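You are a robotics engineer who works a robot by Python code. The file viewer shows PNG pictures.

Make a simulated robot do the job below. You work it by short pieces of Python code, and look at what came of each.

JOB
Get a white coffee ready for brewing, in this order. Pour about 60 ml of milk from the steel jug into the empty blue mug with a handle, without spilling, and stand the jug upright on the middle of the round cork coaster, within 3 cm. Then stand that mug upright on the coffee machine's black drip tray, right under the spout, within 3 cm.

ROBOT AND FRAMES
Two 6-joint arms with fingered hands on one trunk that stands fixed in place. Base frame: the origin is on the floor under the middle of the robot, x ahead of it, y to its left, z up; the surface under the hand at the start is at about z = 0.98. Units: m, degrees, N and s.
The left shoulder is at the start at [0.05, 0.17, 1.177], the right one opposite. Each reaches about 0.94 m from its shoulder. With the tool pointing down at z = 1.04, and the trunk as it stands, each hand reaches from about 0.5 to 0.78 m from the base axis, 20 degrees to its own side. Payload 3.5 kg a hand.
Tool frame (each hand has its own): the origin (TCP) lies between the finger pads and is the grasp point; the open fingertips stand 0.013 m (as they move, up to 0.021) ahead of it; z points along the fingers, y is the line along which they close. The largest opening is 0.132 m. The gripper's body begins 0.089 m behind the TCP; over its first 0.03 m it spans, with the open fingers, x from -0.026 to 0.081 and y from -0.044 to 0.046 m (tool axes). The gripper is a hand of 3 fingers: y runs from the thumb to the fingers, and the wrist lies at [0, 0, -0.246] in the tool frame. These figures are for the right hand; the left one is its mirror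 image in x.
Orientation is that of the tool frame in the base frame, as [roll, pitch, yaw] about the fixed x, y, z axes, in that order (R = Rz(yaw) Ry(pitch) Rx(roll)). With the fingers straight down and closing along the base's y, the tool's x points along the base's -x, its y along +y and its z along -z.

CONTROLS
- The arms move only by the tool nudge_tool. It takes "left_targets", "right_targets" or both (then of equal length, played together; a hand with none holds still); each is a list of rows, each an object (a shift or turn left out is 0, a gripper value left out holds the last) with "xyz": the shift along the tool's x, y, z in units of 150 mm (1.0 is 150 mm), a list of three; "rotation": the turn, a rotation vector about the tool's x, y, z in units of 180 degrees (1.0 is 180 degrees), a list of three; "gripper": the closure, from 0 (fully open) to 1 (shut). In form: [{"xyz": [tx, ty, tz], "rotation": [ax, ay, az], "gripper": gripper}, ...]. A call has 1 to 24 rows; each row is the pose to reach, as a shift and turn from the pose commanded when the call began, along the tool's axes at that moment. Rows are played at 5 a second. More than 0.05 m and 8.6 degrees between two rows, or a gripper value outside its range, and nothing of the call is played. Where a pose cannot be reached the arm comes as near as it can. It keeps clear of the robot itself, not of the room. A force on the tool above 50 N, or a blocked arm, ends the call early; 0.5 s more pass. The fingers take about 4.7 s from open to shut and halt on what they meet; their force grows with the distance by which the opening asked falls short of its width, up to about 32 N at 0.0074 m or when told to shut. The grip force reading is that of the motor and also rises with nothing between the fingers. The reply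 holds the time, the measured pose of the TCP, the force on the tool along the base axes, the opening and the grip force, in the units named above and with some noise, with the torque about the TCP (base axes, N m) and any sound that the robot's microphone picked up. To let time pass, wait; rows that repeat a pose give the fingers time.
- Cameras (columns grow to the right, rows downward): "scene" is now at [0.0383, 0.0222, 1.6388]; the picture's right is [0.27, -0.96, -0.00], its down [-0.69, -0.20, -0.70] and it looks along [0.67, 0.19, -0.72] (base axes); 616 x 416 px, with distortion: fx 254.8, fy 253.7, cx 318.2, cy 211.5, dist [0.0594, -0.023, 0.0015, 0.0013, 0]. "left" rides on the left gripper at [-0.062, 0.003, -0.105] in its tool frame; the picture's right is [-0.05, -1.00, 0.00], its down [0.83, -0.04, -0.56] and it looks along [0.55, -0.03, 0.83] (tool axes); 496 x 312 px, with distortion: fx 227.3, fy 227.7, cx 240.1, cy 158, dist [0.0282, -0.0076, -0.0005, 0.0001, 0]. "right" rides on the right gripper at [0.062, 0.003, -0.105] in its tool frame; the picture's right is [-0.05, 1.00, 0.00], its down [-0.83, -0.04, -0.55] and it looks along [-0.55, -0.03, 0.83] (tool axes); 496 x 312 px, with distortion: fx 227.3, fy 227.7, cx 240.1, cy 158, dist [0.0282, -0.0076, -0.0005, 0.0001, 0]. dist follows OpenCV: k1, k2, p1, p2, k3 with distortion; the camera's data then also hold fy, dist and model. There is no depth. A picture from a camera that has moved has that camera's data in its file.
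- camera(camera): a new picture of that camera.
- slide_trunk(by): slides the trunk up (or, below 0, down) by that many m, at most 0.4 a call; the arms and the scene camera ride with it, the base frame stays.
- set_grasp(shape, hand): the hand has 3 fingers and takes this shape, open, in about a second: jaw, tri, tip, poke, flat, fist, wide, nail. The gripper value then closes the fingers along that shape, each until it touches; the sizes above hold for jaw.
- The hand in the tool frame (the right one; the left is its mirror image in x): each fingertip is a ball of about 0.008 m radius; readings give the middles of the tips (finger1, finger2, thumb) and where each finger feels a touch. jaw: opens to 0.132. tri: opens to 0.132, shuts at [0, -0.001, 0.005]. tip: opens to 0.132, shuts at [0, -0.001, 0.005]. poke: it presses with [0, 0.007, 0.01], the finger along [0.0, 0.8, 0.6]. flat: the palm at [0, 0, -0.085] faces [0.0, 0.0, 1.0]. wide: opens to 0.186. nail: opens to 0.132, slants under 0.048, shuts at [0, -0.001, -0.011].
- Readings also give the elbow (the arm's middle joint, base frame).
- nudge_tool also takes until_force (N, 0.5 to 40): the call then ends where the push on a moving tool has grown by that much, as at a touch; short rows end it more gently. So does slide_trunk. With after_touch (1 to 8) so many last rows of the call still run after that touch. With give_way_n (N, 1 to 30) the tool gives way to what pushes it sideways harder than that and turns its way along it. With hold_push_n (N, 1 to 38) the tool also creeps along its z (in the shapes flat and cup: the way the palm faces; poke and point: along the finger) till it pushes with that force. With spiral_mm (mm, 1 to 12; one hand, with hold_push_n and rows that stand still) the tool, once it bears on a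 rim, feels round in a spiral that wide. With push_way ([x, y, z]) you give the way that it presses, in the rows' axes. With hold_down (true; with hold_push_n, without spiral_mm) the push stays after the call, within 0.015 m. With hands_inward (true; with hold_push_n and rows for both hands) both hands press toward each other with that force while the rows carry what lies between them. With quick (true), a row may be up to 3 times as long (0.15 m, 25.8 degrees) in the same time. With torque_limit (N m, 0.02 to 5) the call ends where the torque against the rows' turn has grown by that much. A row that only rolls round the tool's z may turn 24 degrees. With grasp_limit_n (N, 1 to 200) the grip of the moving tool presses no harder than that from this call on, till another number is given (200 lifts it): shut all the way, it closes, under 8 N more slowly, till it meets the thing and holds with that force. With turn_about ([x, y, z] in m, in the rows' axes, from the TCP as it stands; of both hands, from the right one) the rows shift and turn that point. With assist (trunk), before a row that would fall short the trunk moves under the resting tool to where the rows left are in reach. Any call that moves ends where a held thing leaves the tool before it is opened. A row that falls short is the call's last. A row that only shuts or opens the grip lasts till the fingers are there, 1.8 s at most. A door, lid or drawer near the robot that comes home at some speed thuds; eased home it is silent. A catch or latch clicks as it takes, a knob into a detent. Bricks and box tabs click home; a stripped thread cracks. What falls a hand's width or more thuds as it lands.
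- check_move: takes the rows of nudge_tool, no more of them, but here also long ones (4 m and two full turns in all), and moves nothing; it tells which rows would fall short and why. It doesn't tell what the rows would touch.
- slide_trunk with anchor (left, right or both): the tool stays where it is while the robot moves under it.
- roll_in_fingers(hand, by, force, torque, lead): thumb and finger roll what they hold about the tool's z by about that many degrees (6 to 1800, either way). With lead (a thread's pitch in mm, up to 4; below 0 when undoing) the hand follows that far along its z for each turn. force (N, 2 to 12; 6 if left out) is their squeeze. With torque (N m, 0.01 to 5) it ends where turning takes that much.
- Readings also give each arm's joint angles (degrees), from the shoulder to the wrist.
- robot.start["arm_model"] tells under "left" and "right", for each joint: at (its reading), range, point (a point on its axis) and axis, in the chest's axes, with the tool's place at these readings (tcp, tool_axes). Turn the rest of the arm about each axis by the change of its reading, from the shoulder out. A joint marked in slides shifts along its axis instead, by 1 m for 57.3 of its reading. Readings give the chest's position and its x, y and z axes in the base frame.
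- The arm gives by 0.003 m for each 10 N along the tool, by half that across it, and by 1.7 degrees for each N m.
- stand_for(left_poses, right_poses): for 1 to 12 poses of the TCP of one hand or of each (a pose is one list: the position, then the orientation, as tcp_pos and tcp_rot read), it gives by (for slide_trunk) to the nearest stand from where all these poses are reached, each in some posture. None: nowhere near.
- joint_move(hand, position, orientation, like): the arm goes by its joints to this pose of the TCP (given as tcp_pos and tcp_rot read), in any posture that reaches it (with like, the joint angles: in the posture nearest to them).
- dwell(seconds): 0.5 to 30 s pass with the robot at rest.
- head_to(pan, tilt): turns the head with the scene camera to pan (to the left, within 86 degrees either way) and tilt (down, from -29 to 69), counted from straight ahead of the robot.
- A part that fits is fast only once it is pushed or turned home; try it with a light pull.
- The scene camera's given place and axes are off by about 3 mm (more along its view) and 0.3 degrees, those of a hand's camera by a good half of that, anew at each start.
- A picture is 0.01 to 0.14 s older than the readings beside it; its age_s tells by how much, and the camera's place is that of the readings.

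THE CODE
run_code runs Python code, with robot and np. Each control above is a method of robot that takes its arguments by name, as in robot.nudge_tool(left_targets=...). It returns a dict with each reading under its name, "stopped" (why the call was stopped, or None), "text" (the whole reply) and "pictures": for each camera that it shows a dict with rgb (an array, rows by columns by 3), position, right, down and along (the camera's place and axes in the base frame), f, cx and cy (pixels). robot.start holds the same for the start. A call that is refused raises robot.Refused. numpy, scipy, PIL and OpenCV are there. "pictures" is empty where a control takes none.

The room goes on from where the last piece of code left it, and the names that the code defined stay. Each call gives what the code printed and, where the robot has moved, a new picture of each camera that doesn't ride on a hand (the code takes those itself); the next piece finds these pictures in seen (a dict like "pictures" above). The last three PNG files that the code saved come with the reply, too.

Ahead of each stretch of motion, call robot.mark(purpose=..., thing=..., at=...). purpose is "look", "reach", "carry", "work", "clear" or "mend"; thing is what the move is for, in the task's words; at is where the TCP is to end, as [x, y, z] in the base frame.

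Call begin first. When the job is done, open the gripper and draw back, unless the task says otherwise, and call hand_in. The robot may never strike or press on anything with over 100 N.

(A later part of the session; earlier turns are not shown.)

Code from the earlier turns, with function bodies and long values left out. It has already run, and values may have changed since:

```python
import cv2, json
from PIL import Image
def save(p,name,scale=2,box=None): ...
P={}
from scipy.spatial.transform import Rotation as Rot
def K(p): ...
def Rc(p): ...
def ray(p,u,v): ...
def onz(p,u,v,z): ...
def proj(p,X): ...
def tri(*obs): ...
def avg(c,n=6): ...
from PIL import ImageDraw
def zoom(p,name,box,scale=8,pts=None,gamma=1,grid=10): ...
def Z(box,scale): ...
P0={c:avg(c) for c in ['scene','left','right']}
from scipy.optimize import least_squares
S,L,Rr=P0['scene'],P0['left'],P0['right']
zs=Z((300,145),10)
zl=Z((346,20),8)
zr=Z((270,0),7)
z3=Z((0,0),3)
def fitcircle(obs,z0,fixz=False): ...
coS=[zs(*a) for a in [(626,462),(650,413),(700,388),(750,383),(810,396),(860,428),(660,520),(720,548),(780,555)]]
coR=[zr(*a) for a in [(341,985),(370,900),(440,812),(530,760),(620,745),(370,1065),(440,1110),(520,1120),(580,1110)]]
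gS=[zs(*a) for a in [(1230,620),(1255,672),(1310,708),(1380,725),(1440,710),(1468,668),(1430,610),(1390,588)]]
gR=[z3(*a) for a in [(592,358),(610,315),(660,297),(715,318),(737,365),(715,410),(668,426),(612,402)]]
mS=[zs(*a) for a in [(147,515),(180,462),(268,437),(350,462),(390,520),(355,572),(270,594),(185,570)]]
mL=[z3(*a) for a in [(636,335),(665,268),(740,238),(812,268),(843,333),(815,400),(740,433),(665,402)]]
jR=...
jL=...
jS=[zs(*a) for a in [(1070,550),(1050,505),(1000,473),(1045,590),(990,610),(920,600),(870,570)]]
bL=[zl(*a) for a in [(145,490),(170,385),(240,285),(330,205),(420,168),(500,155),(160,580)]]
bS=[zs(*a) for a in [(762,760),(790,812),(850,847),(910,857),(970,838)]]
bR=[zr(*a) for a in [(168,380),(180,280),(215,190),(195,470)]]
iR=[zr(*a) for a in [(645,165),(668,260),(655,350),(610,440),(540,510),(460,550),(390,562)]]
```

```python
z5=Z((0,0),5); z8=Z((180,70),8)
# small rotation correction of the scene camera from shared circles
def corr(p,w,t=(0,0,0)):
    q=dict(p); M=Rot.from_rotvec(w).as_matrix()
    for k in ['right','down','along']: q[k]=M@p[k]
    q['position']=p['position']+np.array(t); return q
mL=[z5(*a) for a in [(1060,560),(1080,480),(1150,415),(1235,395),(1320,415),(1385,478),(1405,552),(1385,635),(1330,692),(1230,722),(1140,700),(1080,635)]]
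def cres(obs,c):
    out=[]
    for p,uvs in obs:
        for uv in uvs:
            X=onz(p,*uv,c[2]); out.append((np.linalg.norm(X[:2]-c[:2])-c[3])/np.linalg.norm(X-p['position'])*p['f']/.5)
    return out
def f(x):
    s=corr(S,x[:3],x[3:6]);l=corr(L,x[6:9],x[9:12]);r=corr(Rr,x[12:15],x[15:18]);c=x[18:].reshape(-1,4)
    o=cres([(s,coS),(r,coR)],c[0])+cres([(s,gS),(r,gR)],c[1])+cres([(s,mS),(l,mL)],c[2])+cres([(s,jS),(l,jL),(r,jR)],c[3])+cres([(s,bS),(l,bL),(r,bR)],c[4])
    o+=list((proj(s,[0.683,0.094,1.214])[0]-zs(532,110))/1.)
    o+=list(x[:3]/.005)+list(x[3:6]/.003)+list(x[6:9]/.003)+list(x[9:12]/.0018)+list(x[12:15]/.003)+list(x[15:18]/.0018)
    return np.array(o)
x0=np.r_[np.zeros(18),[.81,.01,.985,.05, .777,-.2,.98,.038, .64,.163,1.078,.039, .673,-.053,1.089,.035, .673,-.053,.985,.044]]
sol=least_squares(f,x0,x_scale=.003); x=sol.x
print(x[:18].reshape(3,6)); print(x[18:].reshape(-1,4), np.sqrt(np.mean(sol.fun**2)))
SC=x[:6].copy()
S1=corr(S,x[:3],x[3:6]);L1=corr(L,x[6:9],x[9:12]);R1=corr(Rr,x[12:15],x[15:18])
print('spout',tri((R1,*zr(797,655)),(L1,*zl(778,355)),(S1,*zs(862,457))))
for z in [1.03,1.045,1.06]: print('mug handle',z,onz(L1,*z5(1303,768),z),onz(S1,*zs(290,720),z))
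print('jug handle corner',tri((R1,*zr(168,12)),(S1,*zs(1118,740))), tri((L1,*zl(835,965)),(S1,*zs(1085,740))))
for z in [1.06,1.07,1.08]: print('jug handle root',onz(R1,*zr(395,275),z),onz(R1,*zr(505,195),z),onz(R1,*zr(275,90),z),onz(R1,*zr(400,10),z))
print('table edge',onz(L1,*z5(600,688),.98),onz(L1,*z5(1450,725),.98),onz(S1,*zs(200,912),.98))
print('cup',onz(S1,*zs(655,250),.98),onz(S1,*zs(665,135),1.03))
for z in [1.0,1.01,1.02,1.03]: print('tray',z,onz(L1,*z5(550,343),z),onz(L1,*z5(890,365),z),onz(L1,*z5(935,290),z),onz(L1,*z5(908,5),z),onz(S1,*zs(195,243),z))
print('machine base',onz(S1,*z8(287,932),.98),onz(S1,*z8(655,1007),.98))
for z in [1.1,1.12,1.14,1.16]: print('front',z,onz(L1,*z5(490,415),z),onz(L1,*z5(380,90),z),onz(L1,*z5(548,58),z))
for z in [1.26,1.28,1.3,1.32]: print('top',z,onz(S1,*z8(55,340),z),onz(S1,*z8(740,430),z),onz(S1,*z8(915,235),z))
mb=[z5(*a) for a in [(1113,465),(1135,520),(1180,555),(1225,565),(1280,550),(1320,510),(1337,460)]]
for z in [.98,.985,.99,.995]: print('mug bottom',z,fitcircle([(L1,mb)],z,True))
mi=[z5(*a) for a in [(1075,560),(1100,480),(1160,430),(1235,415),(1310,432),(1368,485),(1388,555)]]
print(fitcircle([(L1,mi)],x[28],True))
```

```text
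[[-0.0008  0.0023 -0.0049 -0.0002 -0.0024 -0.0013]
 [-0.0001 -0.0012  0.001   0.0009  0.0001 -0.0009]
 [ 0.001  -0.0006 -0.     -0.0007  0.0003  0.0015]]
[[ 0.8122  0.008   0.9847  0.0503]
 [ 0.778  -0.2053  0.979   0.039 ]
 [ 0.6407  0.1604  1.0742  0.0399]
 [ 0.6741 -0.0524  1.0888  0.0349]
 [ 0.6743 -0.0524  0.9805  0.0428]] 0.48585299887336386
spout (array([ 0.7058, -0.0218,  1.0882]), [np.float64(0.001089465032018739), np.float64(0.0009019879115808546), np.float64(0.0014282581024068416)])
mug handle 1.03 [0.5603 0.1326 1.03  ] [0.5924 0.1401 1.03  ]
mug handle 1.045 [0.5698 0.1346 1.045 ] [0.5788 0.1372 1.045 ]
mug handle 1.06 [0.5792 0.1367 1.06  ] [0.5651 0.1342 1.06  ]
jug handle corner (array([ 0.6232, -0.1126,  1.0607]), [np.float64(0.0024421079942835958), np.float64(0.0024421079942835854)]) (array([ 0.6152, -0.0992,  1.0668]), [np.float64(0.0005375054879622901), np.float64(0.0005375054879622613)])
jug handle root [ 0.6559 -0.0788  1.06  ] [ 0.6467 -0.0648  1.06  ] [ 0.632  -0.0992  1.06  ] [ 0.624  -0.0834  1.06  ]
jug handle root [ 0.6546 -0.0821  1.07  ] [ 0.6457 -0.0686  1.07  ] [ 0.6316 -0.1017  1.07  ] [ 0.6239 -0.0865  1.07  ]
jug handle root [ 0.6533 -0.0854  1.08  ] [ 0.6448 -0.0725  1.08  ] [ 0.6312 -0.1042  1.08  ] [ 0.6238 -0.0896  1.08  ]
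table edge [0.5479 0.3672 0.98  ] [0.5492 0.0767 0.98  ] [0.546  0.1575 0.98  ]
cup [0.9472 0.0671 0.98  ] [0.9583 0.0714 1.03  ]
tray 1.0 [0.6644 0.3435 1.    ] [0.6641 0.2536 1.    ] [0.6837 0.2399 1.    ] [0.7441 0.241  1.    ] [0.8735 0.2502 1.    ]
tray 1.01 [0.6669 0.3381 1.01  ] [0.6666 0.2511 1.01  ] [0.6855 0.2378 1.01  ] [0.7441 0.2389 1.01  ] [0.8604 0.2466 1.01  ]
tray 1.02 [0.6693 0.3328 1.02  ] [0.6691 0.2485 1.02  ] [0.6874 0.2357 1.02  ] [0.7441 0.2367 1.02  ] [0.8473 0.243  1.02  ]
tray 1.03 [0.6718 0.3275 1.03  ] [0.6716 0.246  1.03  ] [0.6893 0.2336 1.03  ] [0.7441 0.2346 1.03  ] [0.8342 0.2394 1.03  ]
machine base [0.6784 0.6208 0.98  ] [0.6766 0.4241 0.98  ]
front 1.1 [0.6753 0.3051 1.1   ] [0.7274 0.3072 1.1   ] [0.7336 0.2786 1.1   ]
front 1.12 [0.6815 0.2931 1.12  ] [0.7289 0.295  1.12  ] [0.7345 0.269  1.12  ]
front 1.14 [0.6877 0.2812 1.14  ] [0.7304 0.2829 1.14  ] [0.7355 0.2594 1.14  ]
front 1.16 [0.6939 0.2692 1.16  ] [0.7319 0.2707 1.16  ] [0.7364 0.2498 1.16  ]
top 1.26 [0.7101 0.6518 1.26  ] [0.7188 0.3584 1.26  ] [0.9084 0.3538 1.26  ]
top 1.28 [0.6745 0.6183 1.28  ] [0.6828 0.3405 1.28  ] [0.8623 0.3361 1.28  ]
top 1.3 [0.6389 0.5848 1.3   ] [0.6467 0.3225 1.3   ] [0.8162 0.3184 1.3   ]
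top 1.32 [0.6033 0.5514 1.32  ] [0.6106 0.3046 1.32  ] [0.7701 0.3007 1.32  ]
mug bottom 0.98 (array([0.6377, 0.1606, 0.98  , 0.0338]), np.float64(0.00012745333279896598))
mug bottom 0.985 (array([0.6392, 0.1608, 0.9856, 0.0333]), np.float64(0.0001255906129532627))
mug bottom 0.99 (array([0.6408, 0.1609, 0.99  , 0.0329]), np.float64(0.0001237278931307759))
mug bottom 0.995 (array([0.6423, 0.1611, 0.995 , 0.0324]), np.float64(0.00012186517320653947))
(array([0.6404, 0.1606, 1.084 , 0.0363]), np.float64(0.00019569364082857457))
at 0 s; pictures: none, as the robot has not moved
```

```python
rad=np.radians
def RR(yaw,p):
    y_,p_=rad(yaw),rad(p)
    z=np.array([np.cos(p_)*np.cos(y_),np.cos(p_)*np.sin(y_),-np.sin(p_)]); y=np.array([-np.sin(y_),np.cos(y_),0])
    return np.array([np.cross(y,z),y,z]).T
def U(a): return np.array([np.cos(rad(a)),np.sin(rad(a)),0])
EZ=np.array([0,0,1.])
def meas(r,h): return np.array(r[h+'_tcp_pos']),Rot.from_euler('xyz',r[h+'_tcp_rot'],degrees=True).as_matrix()
CMD={'left':(np.array([.683,.1697,1.2184]),RR(0,90)),'right':(np.array([.6832,-.1703,1.2184]),RR(0,90))}
def rows(h,path,start=None):
    p0,R0=start or CMD[h]; out=[]
    for e in path:
        d={'xyz':(R0.T@(e[0]-p0)/.15).tolist(),'rotation':(Rot.from_matrix(R0.T@e[1]).as_rotvec()/np.pi).tolist()}
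        if len(e)>2 and e[2] is not None: d['gripper']=float(e[2])
        out.append(d)
    return out
def show(r,hs=('left','right')):
    print('t',r['time'],'stopped',r['stopped'],'chest',r['chest position'])
    for h in hs:
        p,R=meas(r,h); print(h,p,r[h+'_tcp_rot'],'err mm',np.round((p-CMD[h][0])*1e3,1),'deg',np.round(np.degrees(Rot.from_matrix(R@CMD[h][1].T).as_rotvec()),2))
        print('   F',r[h+'_ft_force'],'T',r[h+'_ft_torque'],'gap',r[h+'_finger_gap'],'grip',r[h+'_grip_force'],'q',r[h+'_joint angles'],'tips',r[h+'_fingertips'])
def go(left=None,right=None,**kw):
    a={}
    if left: a['left_targets']=rows('left',left)
    if right: a['right_targets']=rows('right',right)
    r=robot.nudge_tool(**a,**kw)
    for h,pa in (('left',left),('right',right)):
        if pa: CMD[h]=(pa[-1][0].copy(),pa[-1][1].copy()) if not r['stopped'] else meas(r,h)
    show(r,[h for h,pa in (('left',left),('right',right)) if pa]); return r
def ss(t): t=np.clip(t,0,1); return t*t*(3-2*t)
def bez(ps,s):
    ps=[np.array(p,float) for p in ps]
    while len(ps)>1: ps=[a*(1-s)+b*s for a,b in zip(ps,ps[1:])]
    return ps[0]
def bpath(ctrl,n,g=None):
    out=[]
    for i in range(1,n+1):
        s=ss(i/n); v=bez(ctrl,s); out.append((v[:3],RR(v[3],v[4]),g(i/n) if g else None))
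    return out
def armstate(h,p,R,zc=1.177):
    sh=np.array([.05,.17 if h=='left' else -.17,zc]); w=p-.246*R[:,2]; d=w-sh; n=np.linalg.norm(d)
    return n,np.degrees(np.arccos(d@R[:,2]/n)),w,sh
def spheres(h,p,R,half=.075):
    m=1 if h=='right' else -1; o=[]
    pl=np.array([[.033,-.09],[.033+(half-.033)*.65+.004,-.052],[half,-.022],[half,.005]])
    for xs,sg in ((.012,1),(-.012,1),(0,-1)):
        for a,b in zip(pl,pl[1:]):
            for t in (0,.33,.67,1): q=a*(1-t)+b*t; o.append([xs,sg*q[0],q[1],.013])
    for z in np.linspace(-.135,-.246,6): o.append([0,0,z,.048])
    o.append([m*.058,0,-.112,.028])
    o=np.array(o); o[:,:3]=o[:,:3]@R.T+p
    n,a,w,sh=armstate(h,p,R)
    return np.vstack([o,[[*(sh+(w-sh)*t),.06] for t in np.linspace(.3,.9,10)]])
def dcyl(s,c,r,z0,z1):
    dr=np.maximum(np.linalg.norm(s[:,:2]-c[:2],axis=1)-r,0); dz=np.maximum(np.maximum(z0-s[:,2],s[:,2]-z1),0); return (np.hypot(dr,dz)-s[:,3]).min()
def dbox(s,lo,hi): return (np.linalg.norm(np.maximum(np.maximum(np.array(lo)-s[:,:3],s[:,:3]-np.array(hi)),0),axis=1)-s[:,3]).min()
def dss(a,b): return (np.linalg.norm(a[:,None,:3]-b[None,:,:3],axis=2)-a[:,None,3]-b[None,:,3]).min()
def dmach(s): return min(dbox(s,[.675,.298,1.105],[.865,.62,1.33]),dbox(s,[.73,.268,1.1],[.805,.31,1.25]),dbox(s,[.665,.238,.98],[.87,.36,1.01]),dbox(s,[.675,.355,.98],[.865,.62,1.2]))
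JUG=np.array([.6741,-.0524,.98]); MUG=np.array([.6406,.1606,.98]); COA=np.array([.8122,.008,.985]); JY=44.; JP=22.
G=JUG+EZ*.062-.004*U(JY)
PRE=G-.045*U(JY)+EZ*.05
pr=bpath([[*CMD['right'][0],0,90],[.63,-.105,1.2,40,42],[*PRE,JY,JP+2]],18)
LW=np.array([.55,.26,1.24])
pl=bpath([[*CMD['left'][0],0,90],[.59,.18,1.23,0,68],[*LW,0,50]],18)
for a,b in zip(pr,pl):
    s=spheres('right',a[0],a[1]); sl=spheres('left',b[0],b[1])
    print(a[0],np.round(armstate('right',*a[:2])[:2],3),'jug %.3f handle %.3f'%(dcyl(s,JUG,.044,.98,1.09),dcyl(s,JUG-.063*U(JY),.016,1.0,1.08)),'| L',np.round(armstate('left',*b[:2])[:2],3),'mach %.3f'%dmach(sl))
print(robot.check_move(left_targets=rows('left',pl),right_targets=rows('right',pr))['text'])
```

```text
[ 0.6823 -0.1691  1.2181] [  0.691 113.69 ] jug 0.110 handle 0.122 | L [  0.692 114.157] mach 0.030
[ 0.6796 -0.1659  1.217 ] [  0.679 111.634] jug 0.108 handle 0.120 | L [  0.684 113.412] mach 0.034
[ 0.6757 -0.1609  1.2152] [  0.66  108.428] jug 0.106 handle 0.116 | L [  0.671 112.251] mach 0.038
[ 0.6708 -0.1546  1.2123] [  0.635 104.274] jug 0.102 handle 0.112 | L [  0.654 110.743] mach 0.037
[ 0.6653 -0.1473  1.2083] [ 0.607 99.407] jug 0.097 handle 0.107 | L [  0.635 108.955] mach 0.036
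[ 0.6598 -0.1396  1.2028] [ 0.577 94.083] jug 0.091 handle 0.101 | L [  0.613 106.951] mach 0.036
[ 0.6545 -0.1317  1.1959] [ 0.548 88.571] jug 0.084 handle 0.094 | L [  0.59  104.793] mach 0.039
[ 0.6496 -0.124   1.1875] [ 0.52  83.141] jug 0.076 handle 0.087 | L [  0.567 102.538] mach 0.045
[ 0.6455 -0.1167  1.1776] [ 0.496 78.036] jug 0.068 handle 0.079 | L [  0.545 100.24 ] mach 0.051
[ 0.6423 -0.11    1.1665] [ 0.477 73.452] jug 0.060 handle 0.071 | L [ 0.523 97.95 ] mach 0.059
[ 0.6399 -0.1042  1.1545] [ 0.461 69.512] jug 0.052 handle 0.064 | L [ 0.503 95.719] mach 0.067
[ 0.6384 -0.0992  1.142 ] [ 0.45  66.258] jug 0.045 handle 0.058 | L [ 0.485 93.6  ] mach 0.075
[ 0.6377 -0.0951  1.1296] [ 0.443 63.658] jug 0.039 handle 0.052 | L [ 0.47  91.648] mach 0.082
[ 0.6376 -0.0919  1.1178] [ 0.438 61.64 ] jug 0.035 handle 0.049 | L [ 0.457 89.919] mach 0.088
[ 0.6379 -0.0894  1.1075] [ 0.436 60.126] jug 0.033 handle 0.047 | L [ 0.447 88.472] mach 0.093
[ 0.6383 -0.0878  1.0993] [ 0.434 59.058] jug 0.031 handle 0.046 | L [ 0.44  87.367] mach 0.097
[ 0.6387 -0.0868  1.0939] [ 0.434 58.409] jug 0.030 handle 0.046 | L [ 0.435 86.662] mach 0.099
[ 0.6389 -0.0864  1.092 ] [ 0.434 58.186] jug 0.029 handle 0.046 | L [ 0.434 86.414] mach 0.100
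every row is in reach
left fingertips at the last pose, as now bent (base frame): [[0.562, 0.334, 1.244], [0.543, 0.334, 1.229], [0.552, 0.185, 1.237]]
right fingertips at the last pose, as now bent (base frame): [[0.587, -0.033, 1.08], [0.594, -0.026, 1.102], [0.693, -0.138, 1.092]]
at 0 s; pictures: scene
```

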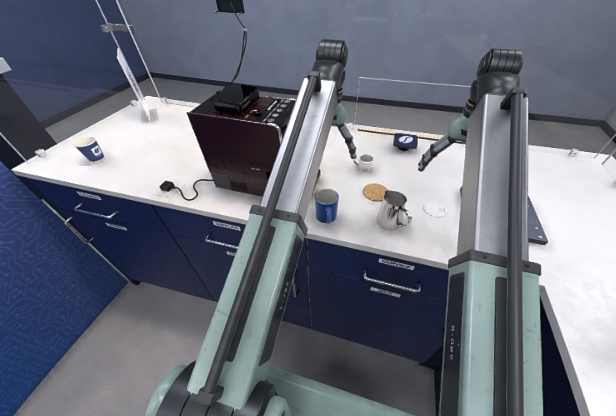

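```python
robot.mark(purpose='reach',thing='steel jug',at=G.tolist())
r=go(left=pl,right=pr)
P1={c:avg(c) for c in ['scene','left','right']}
zoom(P1['scene'],'s.png',(240,100,480,290),6)
zoom(P1['left'],'l.png',(0,0,496,312),3,gamma=.7,grid=20)
zoom(P1['right'],'r.png',(0,0,496,312),3,gamma=.7,grid=20)
print(robot.camera(camera='left')['text'])
```

```text
t 4.0 stopped None chest [-0.0001, -0.0003, 1.1748]
left [0.549  0.2613 1.2407] [180.0, 40.0, -180.0] err mm [-1.   1.3  0.7] deg [0. 0. 0.]
   F [-1.2, -0.1, -0.7] T [0.02, 0.0, -0.03] gap 0.1318 grip 0.1 q [14.9, 125.7, 0.0, 0.8, 9.5, -86.8, 77.9] tips [[-0.0111, 0.0749, 0.0046], [0.0116, 0.0736, 0.0048], [-0.0002, -0.075, 0.0046]]
right [ 0.6385 -0.087   1.0938] [179.9, 65.9, -135.9] err mm [-0.4 -0.6  1.8] deg [-0.04  0.1   0.19]
   F [-0.6, 0.5, 0.3] T [0.01, 0.02, 0.03] gap 0.132 grip 0.0 q [9.8, 92.3, 0.0, 0.8, 59.7, -58.7, -161.0] tips [[0.0125, 0.0742, 0.0046], [-0.0125, 0.0732, 0.0049], [0.0003, -0.0753, 0.0043]]
taken
at 4 s; pictures: scene, s.png, l.png, r.png
```

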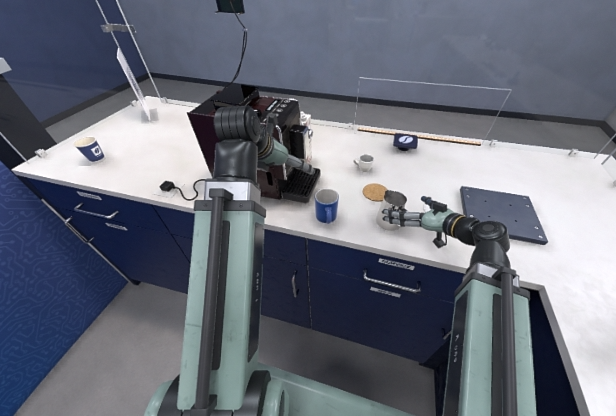

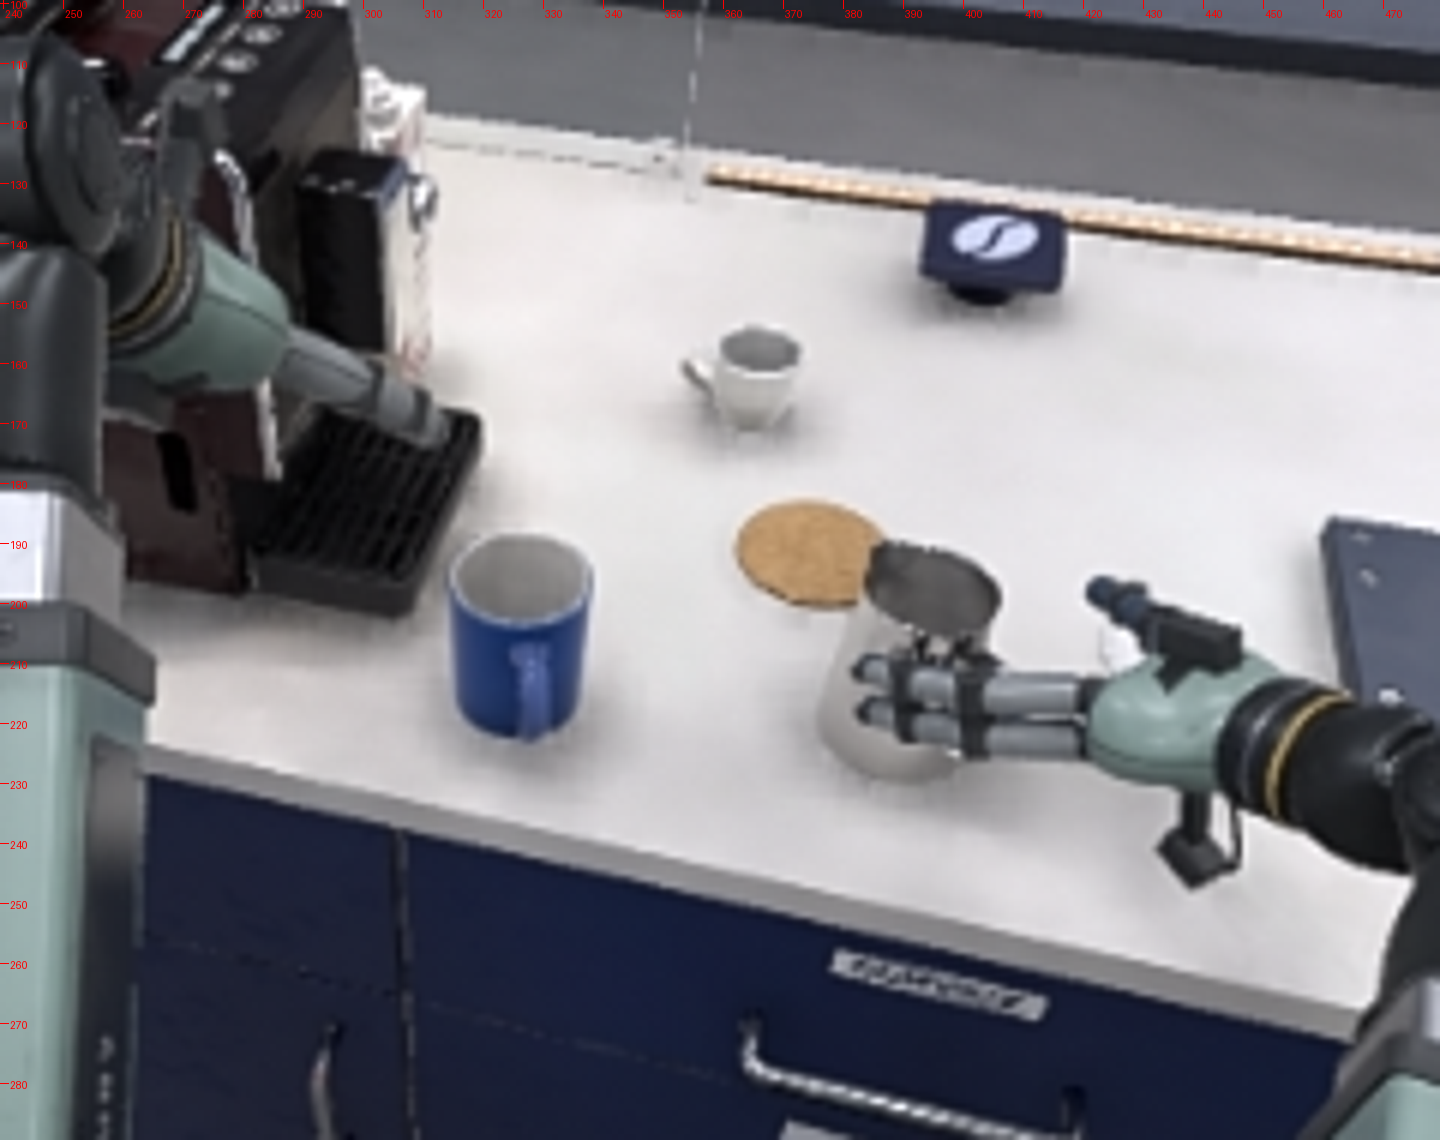

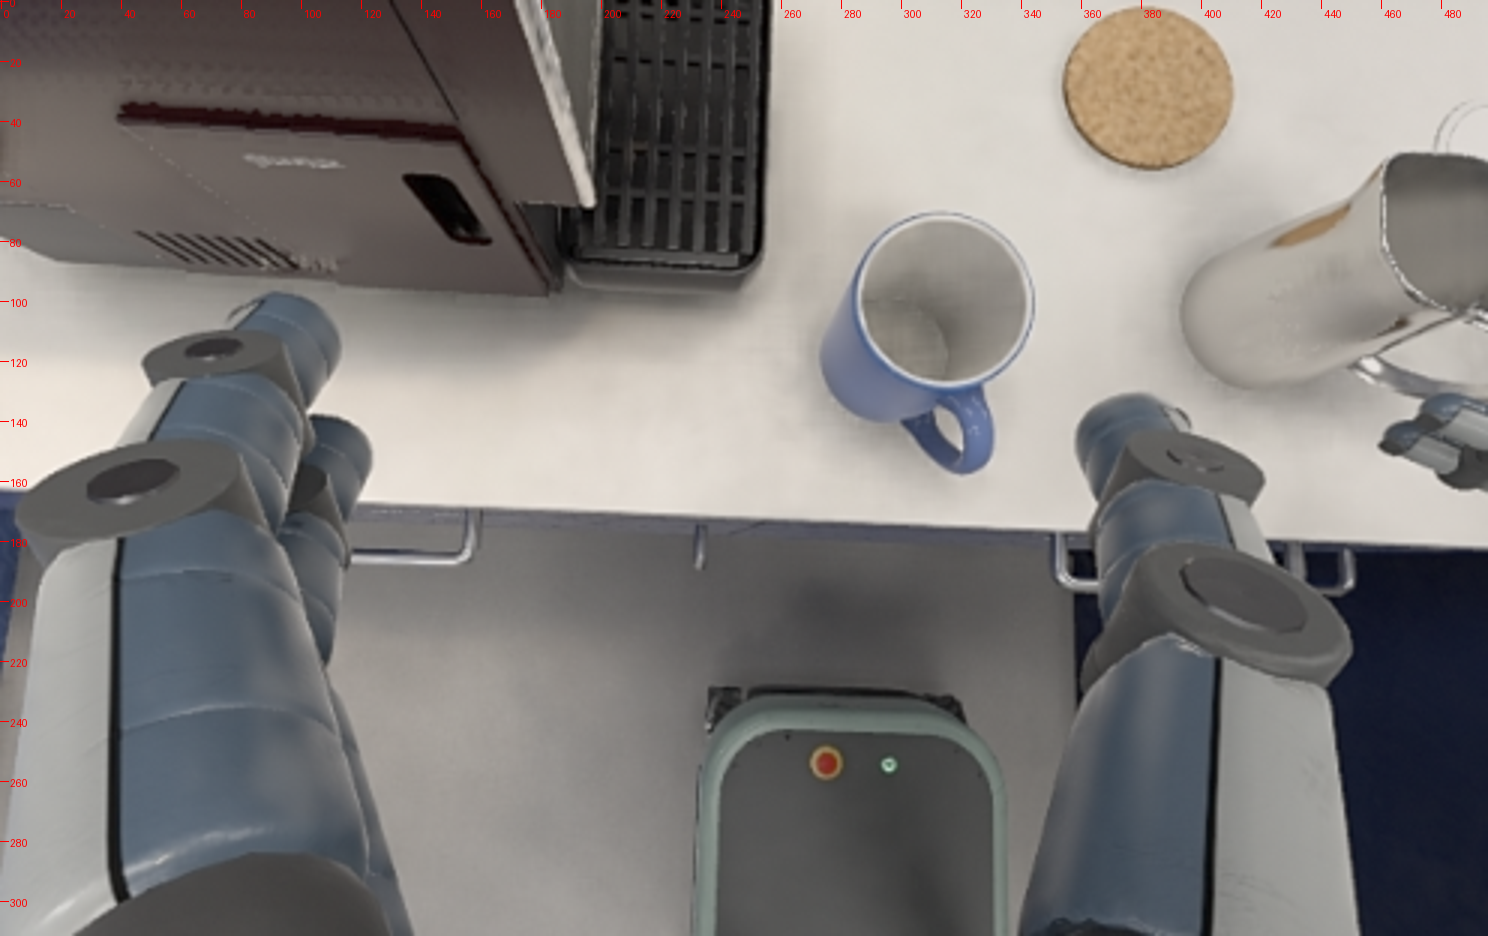

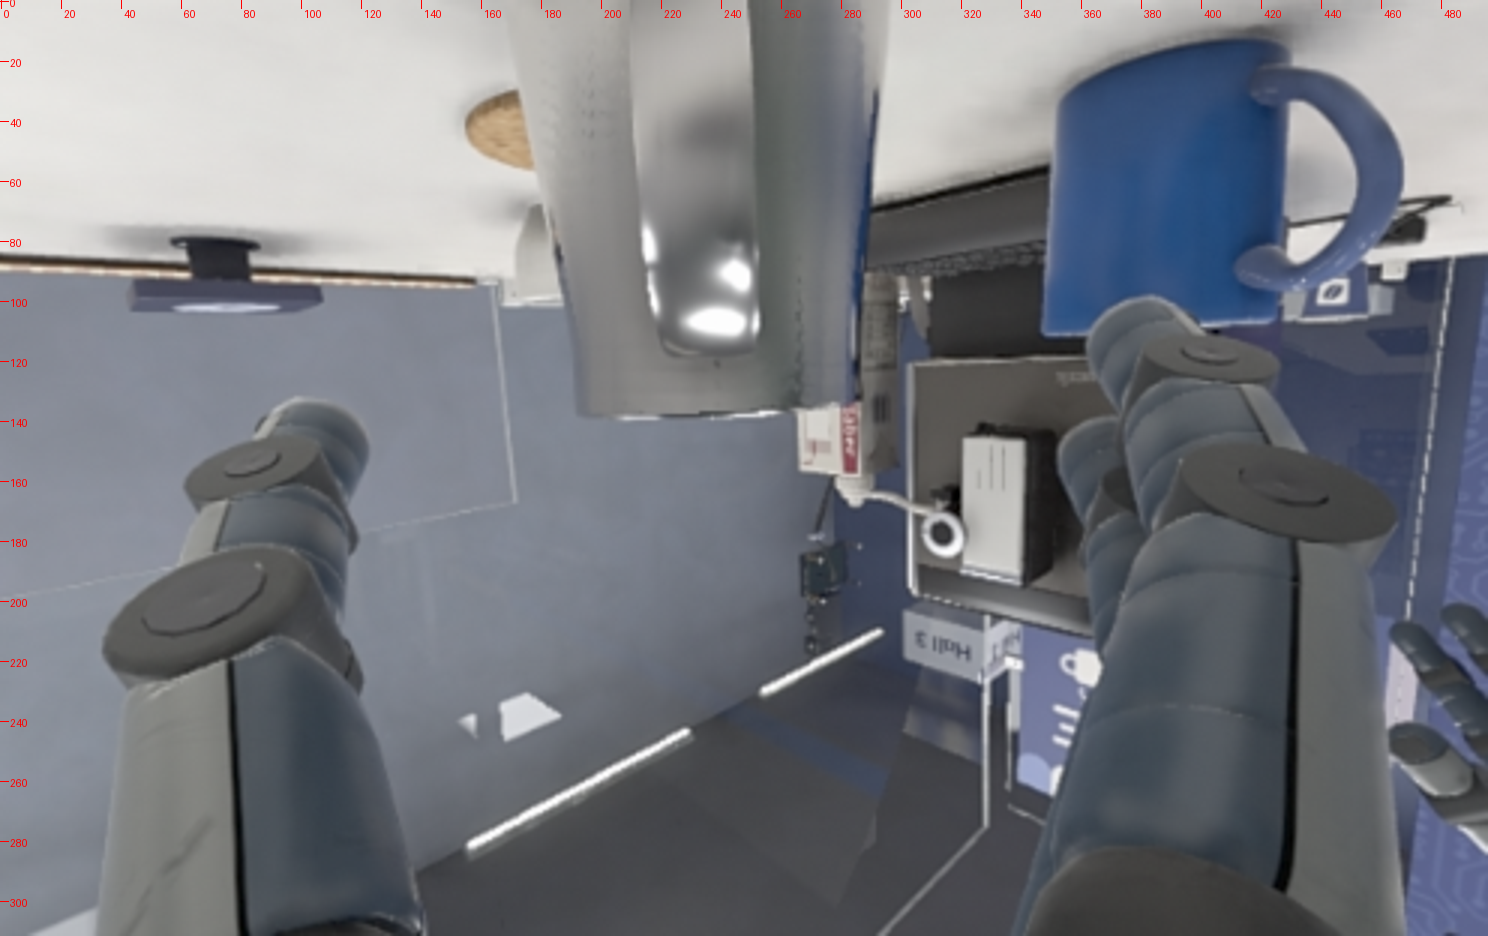

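```python
zoom(P1['scene'],'s.png',(260,105,345,210),11,gamma=.6)
zoom(P1['left'],'l.png',(150,0,360,165),7,gamma=.6)
zoom(P1['right'],'r.png',(280,50,390,210),7,gamma=.6)
def ik(h,p,R,zc=1.176):
    n,a,w,sh=armstate(h,p,R,zc); d=(w-sh)/n
    az=np.arctan2(d[1],d[0]); el=np.arcsin(d[2])
    A=RR(np.degrees(az),-np.degrees(el)); M=A.T@R
    e=Rot.from_matrix(M).as_euler('ZYZ',degrees=True)
    q5=(e[0]+180+180)%360-180; q7=(e[2]+180+180)%360-180
    if h=='right': return np.array([-np.degrees(az),90+np.degrees(el),(n-.42)*57.3,q5,-e[1],q7-90])
    return np.array([np.degrees(az),90+np.degrees(el),(n-.42)*57.3,-q5,-e[1],-q7+90])
print(ik('right',*CMD['right']),ik('left',*CMD['left']))
for jp in (22,25,28):
    print(jp,'grasp',ik('right',G,RR(JY,jp)))
    for yw in (60,75,90): print('  ',yw,ik('right',np.array([.65,.03,1.08]),RR(yw,jp)),ik('right',MUG-.07*U(yw)+EZ*.15,RR(yw,jp+80)))
    print('   coaster',ik('right',COA+EZ*.062,RR(44,jp)))
```

```text
[   9.6386   92.1222    0.7797 -120.1035  -58.2519   18.8544] [  14.7487  125.5303    0.8254 -170.5641  -86.5202  258.0204]
22 grasp [   5.4507   84.7933    2.3567 -114.3175  -50.634    11.8219]
   60 [  -0.2913   89.5465    3.7805 -114.8569  -61.9255   11.8777] [ -28.4025  106.4135   15.4007  173.0081 -116.5042   55.832 ]
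   75 [   2.1507   89.5929    6.954  -112.4295  -77.945     4.4993] [ -28.0728  106.3406   15.5719  170.4078 -114.296    39.7272]
   90 [   2.6802   89.6331   10.3524 -112.0361  -92.3473   -1.3451] [ -27.8272  106.2476   15.7924  168.6005 -111.5217   24.1227]
   coaster [  -1.8728   86.4767   10.29   -118.0682  -44.816    18.2155]
25 grasp [   4.9673   86.2849    2.4958 -119.2698  -51.6024   16.1609]
   60 [  -0.8113   90.9339    3.933  -118.9245  -62.7887   15.0693] [ -28.9625  105.9287   15.9415  171.2595 -118.577    55.6267]
   75 [   1.6219   90.841     7.0234 -115.7691  -78.2599    6.5142] [ -28.8523  105.9055   15.9983  168.0229 -115.9228   39.5468]
   90 [   2.1907   90.7599   10.3422 -114.9902  -92.3065   -0.237 ] [ -28.769   105.8757   16.0717  165.7759 -112.5843   24.0545]
   coaster [  -2.2005   87.6196   10.4736 -123.1265  -46.1633   22.595 ]
28 grasp [   4.4348   87.7272    2.6783 -124.0164  -52.8453   20.2778]
   60 [  -1.3866   92.2706    4.1215 -122.884   -63.8395   18.1298] [ -29.4974  105.408    16.4703  169.4981 -120.6217   55.3452]
   75 [   1.0329   92.0524    7.1178 -119.0944  -78.6873    8.4955] [ -29.6015  105.4288   16.4169  165.6341 -117.5281   39.2879]
   90 [   1.6425   91.8597   10.3463 -117.9557  -92.3229    0.8719] [ -29.6814  105.4559   16.3477  162.9589 -113.6368   23.9277]
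   coaster [  -2.5623   88.7241   10.6986 -127.8829  -47.7618   26.6607]
at 4 s; pictures: s.png, l.png, r.png
```

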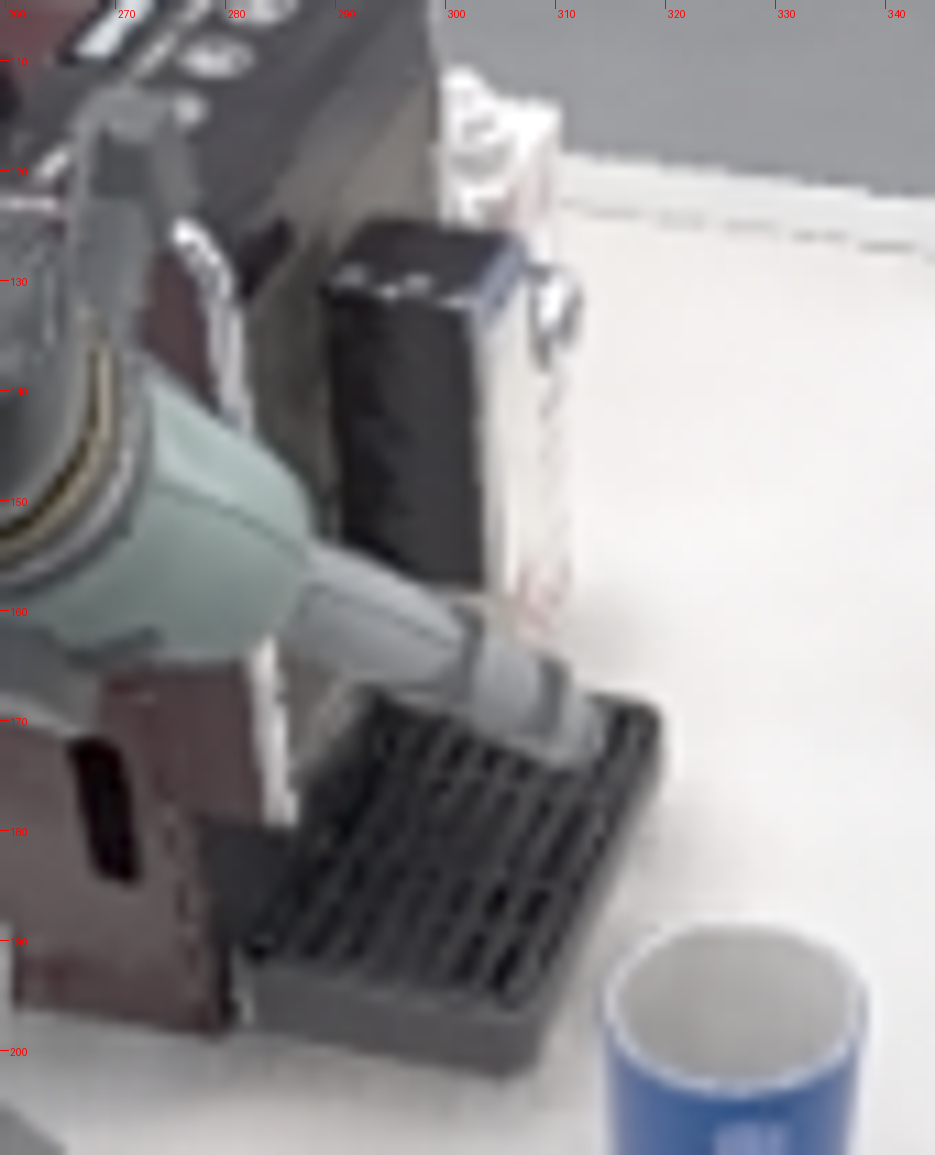

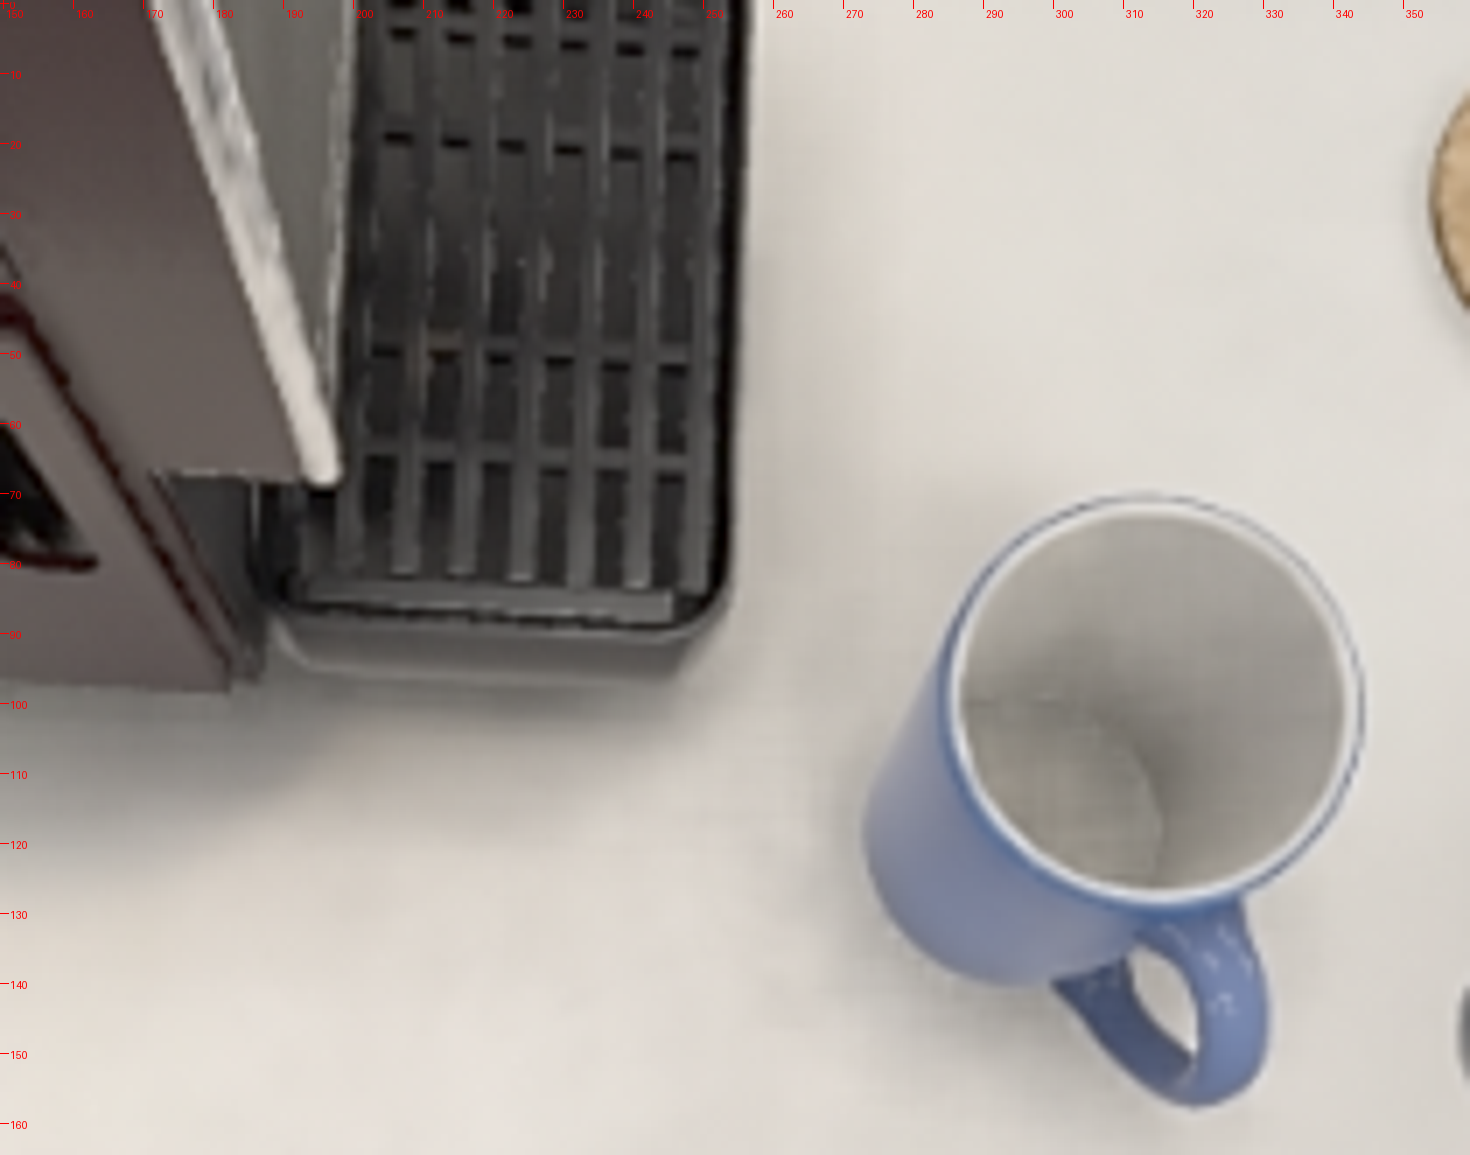

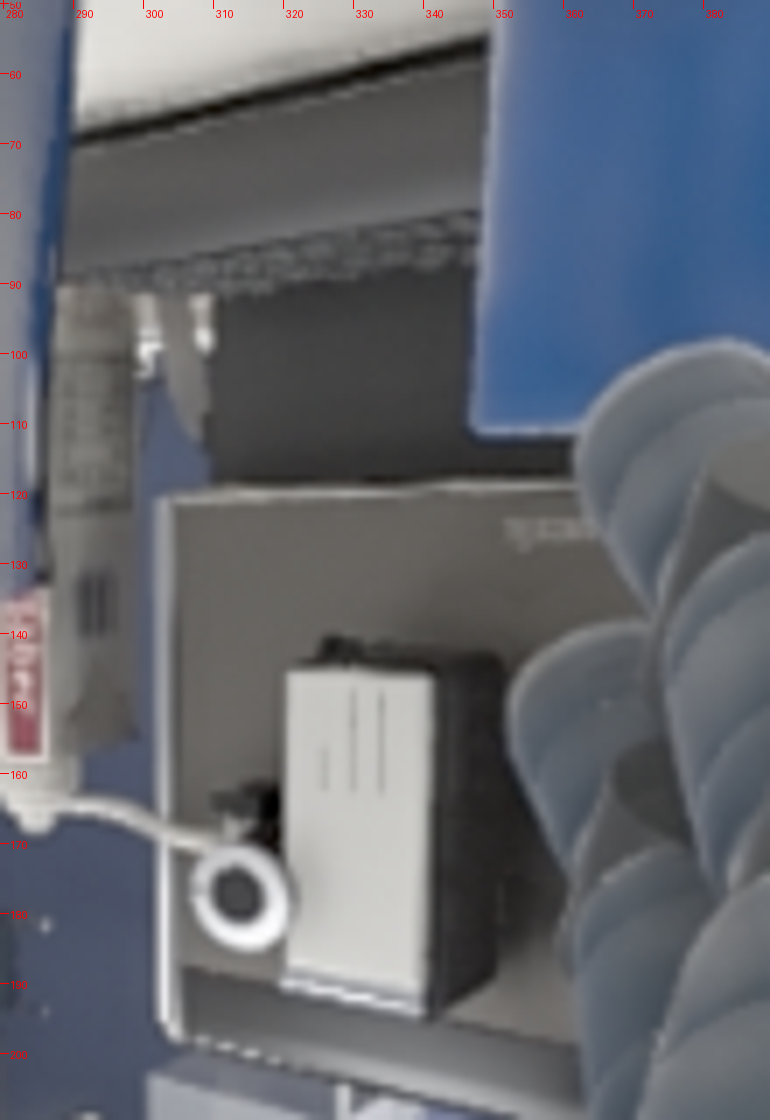

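```python
_ik=ik
def ik(h,p,R,zc=1.176):
    q=_ik(h,p,R,zc); q[3]=(q[3]+360)%360-180; q[5]=(q[5]+360)%360-180; return q
S2=corr(P1['scene'],SC[:3],SC[3:]);L2=P1['left'];R2=P1['right']
a=Z((260,105),11);b=Z((150,0),7);c=Z((280,50),7)
print('housing near bottom front',tri((S2,*a(490,588)),(R2,*c(434,673)),(L1,*z5(548,58))))
print('housing near top front',tri((S2,*a(474,303)),(R2,*c(428,1016))))
print('housing far top front',tri((S2,*a(520,238)),(R2,*c(282,988))))
print('housing near top back',tri((S2,*a(328,288)),(R2,*c(496,972))))
print('panel near bottom',tri((S2,*a(297,822)),(L2,*b(340,482)),(L1,*z5(490,415))))
print('tray bar r',tri((L2,*b(671,620)),(L1,*z5(880,354))),tri((L2,*b(671,593)),(L1,*z5(880,323))))
print('tray bar l',tri((L2,*b(305,600)),(L1,*z5(553,333))))
def ony(p,u,v,y):
    o,d=ray(p,u,v); return o+d*(y-o[1])/d[1]
for y in (.26,.27,.28,.29,.3): print('nozzle',ony(R2,*c(340,638),y),'front face',ony(R2,*c(287,670),y),ony(R2,*c(434,673),y))
print('panel far bottom',ony(R2,*c(160,497),.32),'tray front',ony(R2,*c(280,245),.237),ony(R2,*c(280,88),.24))
print('tray edges',onz(L2,*b(730,560),1.015),onz(L2,*b(752,10),1.015),onz(L2,*b(480,632),1.015),onz(S2,*a(620,697),1.015),onz(L2,*b(255,520),1.015))
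m2=[b(*q) for q in [(938,690),(975,585),(1050,520),(1150,492),(1260,525),(1335,600),(1366,705),(1335,815),(1260,885),(1150,915),(1030,875),(965,795)]]
print('mug',fitcircle([(L2,m2),(L1,mL)],1.075),ony(R2,*c(472,435),.145))
c2=[z3(*q) for q in [(1064,85),(1090,28),(1148,7),(1210,35),(1234,92),(1210,145),(1152,167),(1090,143)]]
print('coaster',fitcircle([(L2,c2),(R1,coR),(S1,coS)],.985))
# jug silhouette in the right picture, on the plane through its axis
def onpl(p,u,v,X,n):
    o,d=ray(p,u,v); return o+d*((X-o)@n)/(d@n)
for q in [(578,412),(854,400),(555,260),(868,260),(520,90),(880,90)]:
    X=onpl(R2,*z3(*q),JUG,U(JY)); print('jug side',(X-JUG)@U(JY+90),X[2])
for q in [(640,230),(753,230)]:
    X=onpl(R2,*z3(*q),JUG-.075*U(JY),U(JY)); print('handle',(X-JUG)@U(JY+90),X[2])
print('mug handle',tri((R2,*z3(1403,165)),(L2,*b(1212,1105))))
```

```text
housing near bottom front (array([0.7353, 0.2635, 1.1379]), [np.float64(0.0029783154783480834), np.float64(0.0011144801488907877), np.float64(0.002805651916447259)])
housing near top front (array([0.7355, 0.2667, 1.2352]), [np.float64(0.0006781407981867045), np.float64(0.0006781407981867128)])
housing far top front (array([0.7779, 0.2657, 1.2348]), [np.float64(0.00025932478904549193), np.float64(0.0002593247890458747)])
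housing near top back (array([0.735 , 0.311 , 1.2333]), [np.float64(0.0009855826995200318), np.float64(0.0009855826995199969)])
panel near bottom (array([0.6706, 0.3118, 1.0868]), [np.float64(0.0018742541363999693), np.float64(0.0020083690366367365), np.float64(0.001298666639037583)])
tray bar r (array([0.6728, 0.2495, 1.0247]), [np.float64(2.9744903326113233e-05), np.float64(2.9744903326033754e-05)]) (array([0.6797, 0.2495, 1.0227]), [np.float64(0.0001983819314223811), np.float64(0.00019838193142242475)])
tray bar l (array([0.6729, 0.3292, 1.0245]), [np.float64(0.00015300590748527378), np.float64(0.00015300590748522984)])
nozzle [0.7591 0.26   1.1281] front face [0.7746 0.26   1.1378] [0.7329 0.26   1.1366]
nozzle [0.764  0.27   1.1292] front face [0.7799 0.27   1.1392] [0.7372 0.27   1.138 ]
nozzle [0.7689 0.28   1.1304] front face [0.7852 0.28   1.1406] [0.7415 0.28   1.1393]
nozzle [0.7738 0.29   1.1315] front face [0.7904 0.29   1.1419] [0.7458 0.29   1.1407]
nozzle [0.7787 0.3    1.1327] front face [0.7957 0.3    1.1433] [0.7501 0.3    1.142 ]
panel far bottom [0.8534 0.32   1.0887] tray front [0.7662 0.237  1.0233] [0.7685 0.24   0.9839]
tray edges [0.6916 0.2362 1.015 ] [0.8245 0.2356 1.015 ] [0.6718 0.2919 1.015 ] [0.8567 0.2591 1.015 ] [0.6949 0.3434 1.015 ]
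mug (array([0.6405, 0.1604, 1.0737, 0.0402]), np.float64(0.0003699389550931656)) [0.6777 0.145  1.0758]
coaster (array([0.8117, 0.0081, 0.985 , 0.0503]), np.float64(0.0006836773083503451))
jug side -0.03590222473599285 1.090090442933926
jug side 0.03300652729808837 1.0903207266513555
jug side -0.03833007302076909 1.0534711587035077
jug side 0.03676890016729815 1.0572293941373347
jug side -0.04288959565987696 1.0157974055956305
jug side 0.03976544460266154 1.020216325773448
handle -0.008091161787777242 1.0613992399911556
handle 0.0070186875169733565 1.0621596760751926
mug handle (array([0.5699, 0.1325, 1.0323]), [np.float64(6.527504934227948e-05), np.float64(6.527504934226862e-05)])
at 4 s; pictures: none, as the robot has not moved
```

```python
JP=21.5
G=JUG+EZ*.062-.004*U(JY)-.0005*U(JY+90)
p=bpath([[*CMD['right'][0],JY,24],[*G,JY,JP]],9,g=lambda t:.24*t)
print(ik('right',*p[-1][:2]))
r=go(right=p)
P2={c:avg(c,3) for c in ['scene','left','right']}
zoom(P2['scene'],'s.png',(340,160,480,260),8)
zoom(P2['left'],'l.png',(346,20,496,170),6,gamma=.7,grid=20)
zoom(P2['right'],'r.png',(0,0,496,312),3,gamma=.7,grid=20)
```

```text
[   5.5667   84.5451    2.3596   66.531   -50.5398 -168.9351]
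t 6.3 stopped None chest [0.0, -0.0003, 1.1748]
right [ 0.6712 -0.0541  1.0437] [-179.7, 68.2, -135.7] err mm [-0.4  1.4  1.7] deg [-0.29  0.14  0.02]
   F [0.1, -0.4, 0.1] T [0.02, 0.0, -0.02] gap 0.0992 grip 0.0 q [5.5, 84.8, 0.0, 2.3, 66.1, -50.7, -168.6] tips [[0.0128, 0.0579, 0.0053], [-0.0123, 0.0581, 0.0047], [-0.0007, -0.0594, 0.0041]]
at 6 s; pictures: scene, s.png, l.png, r.png
```

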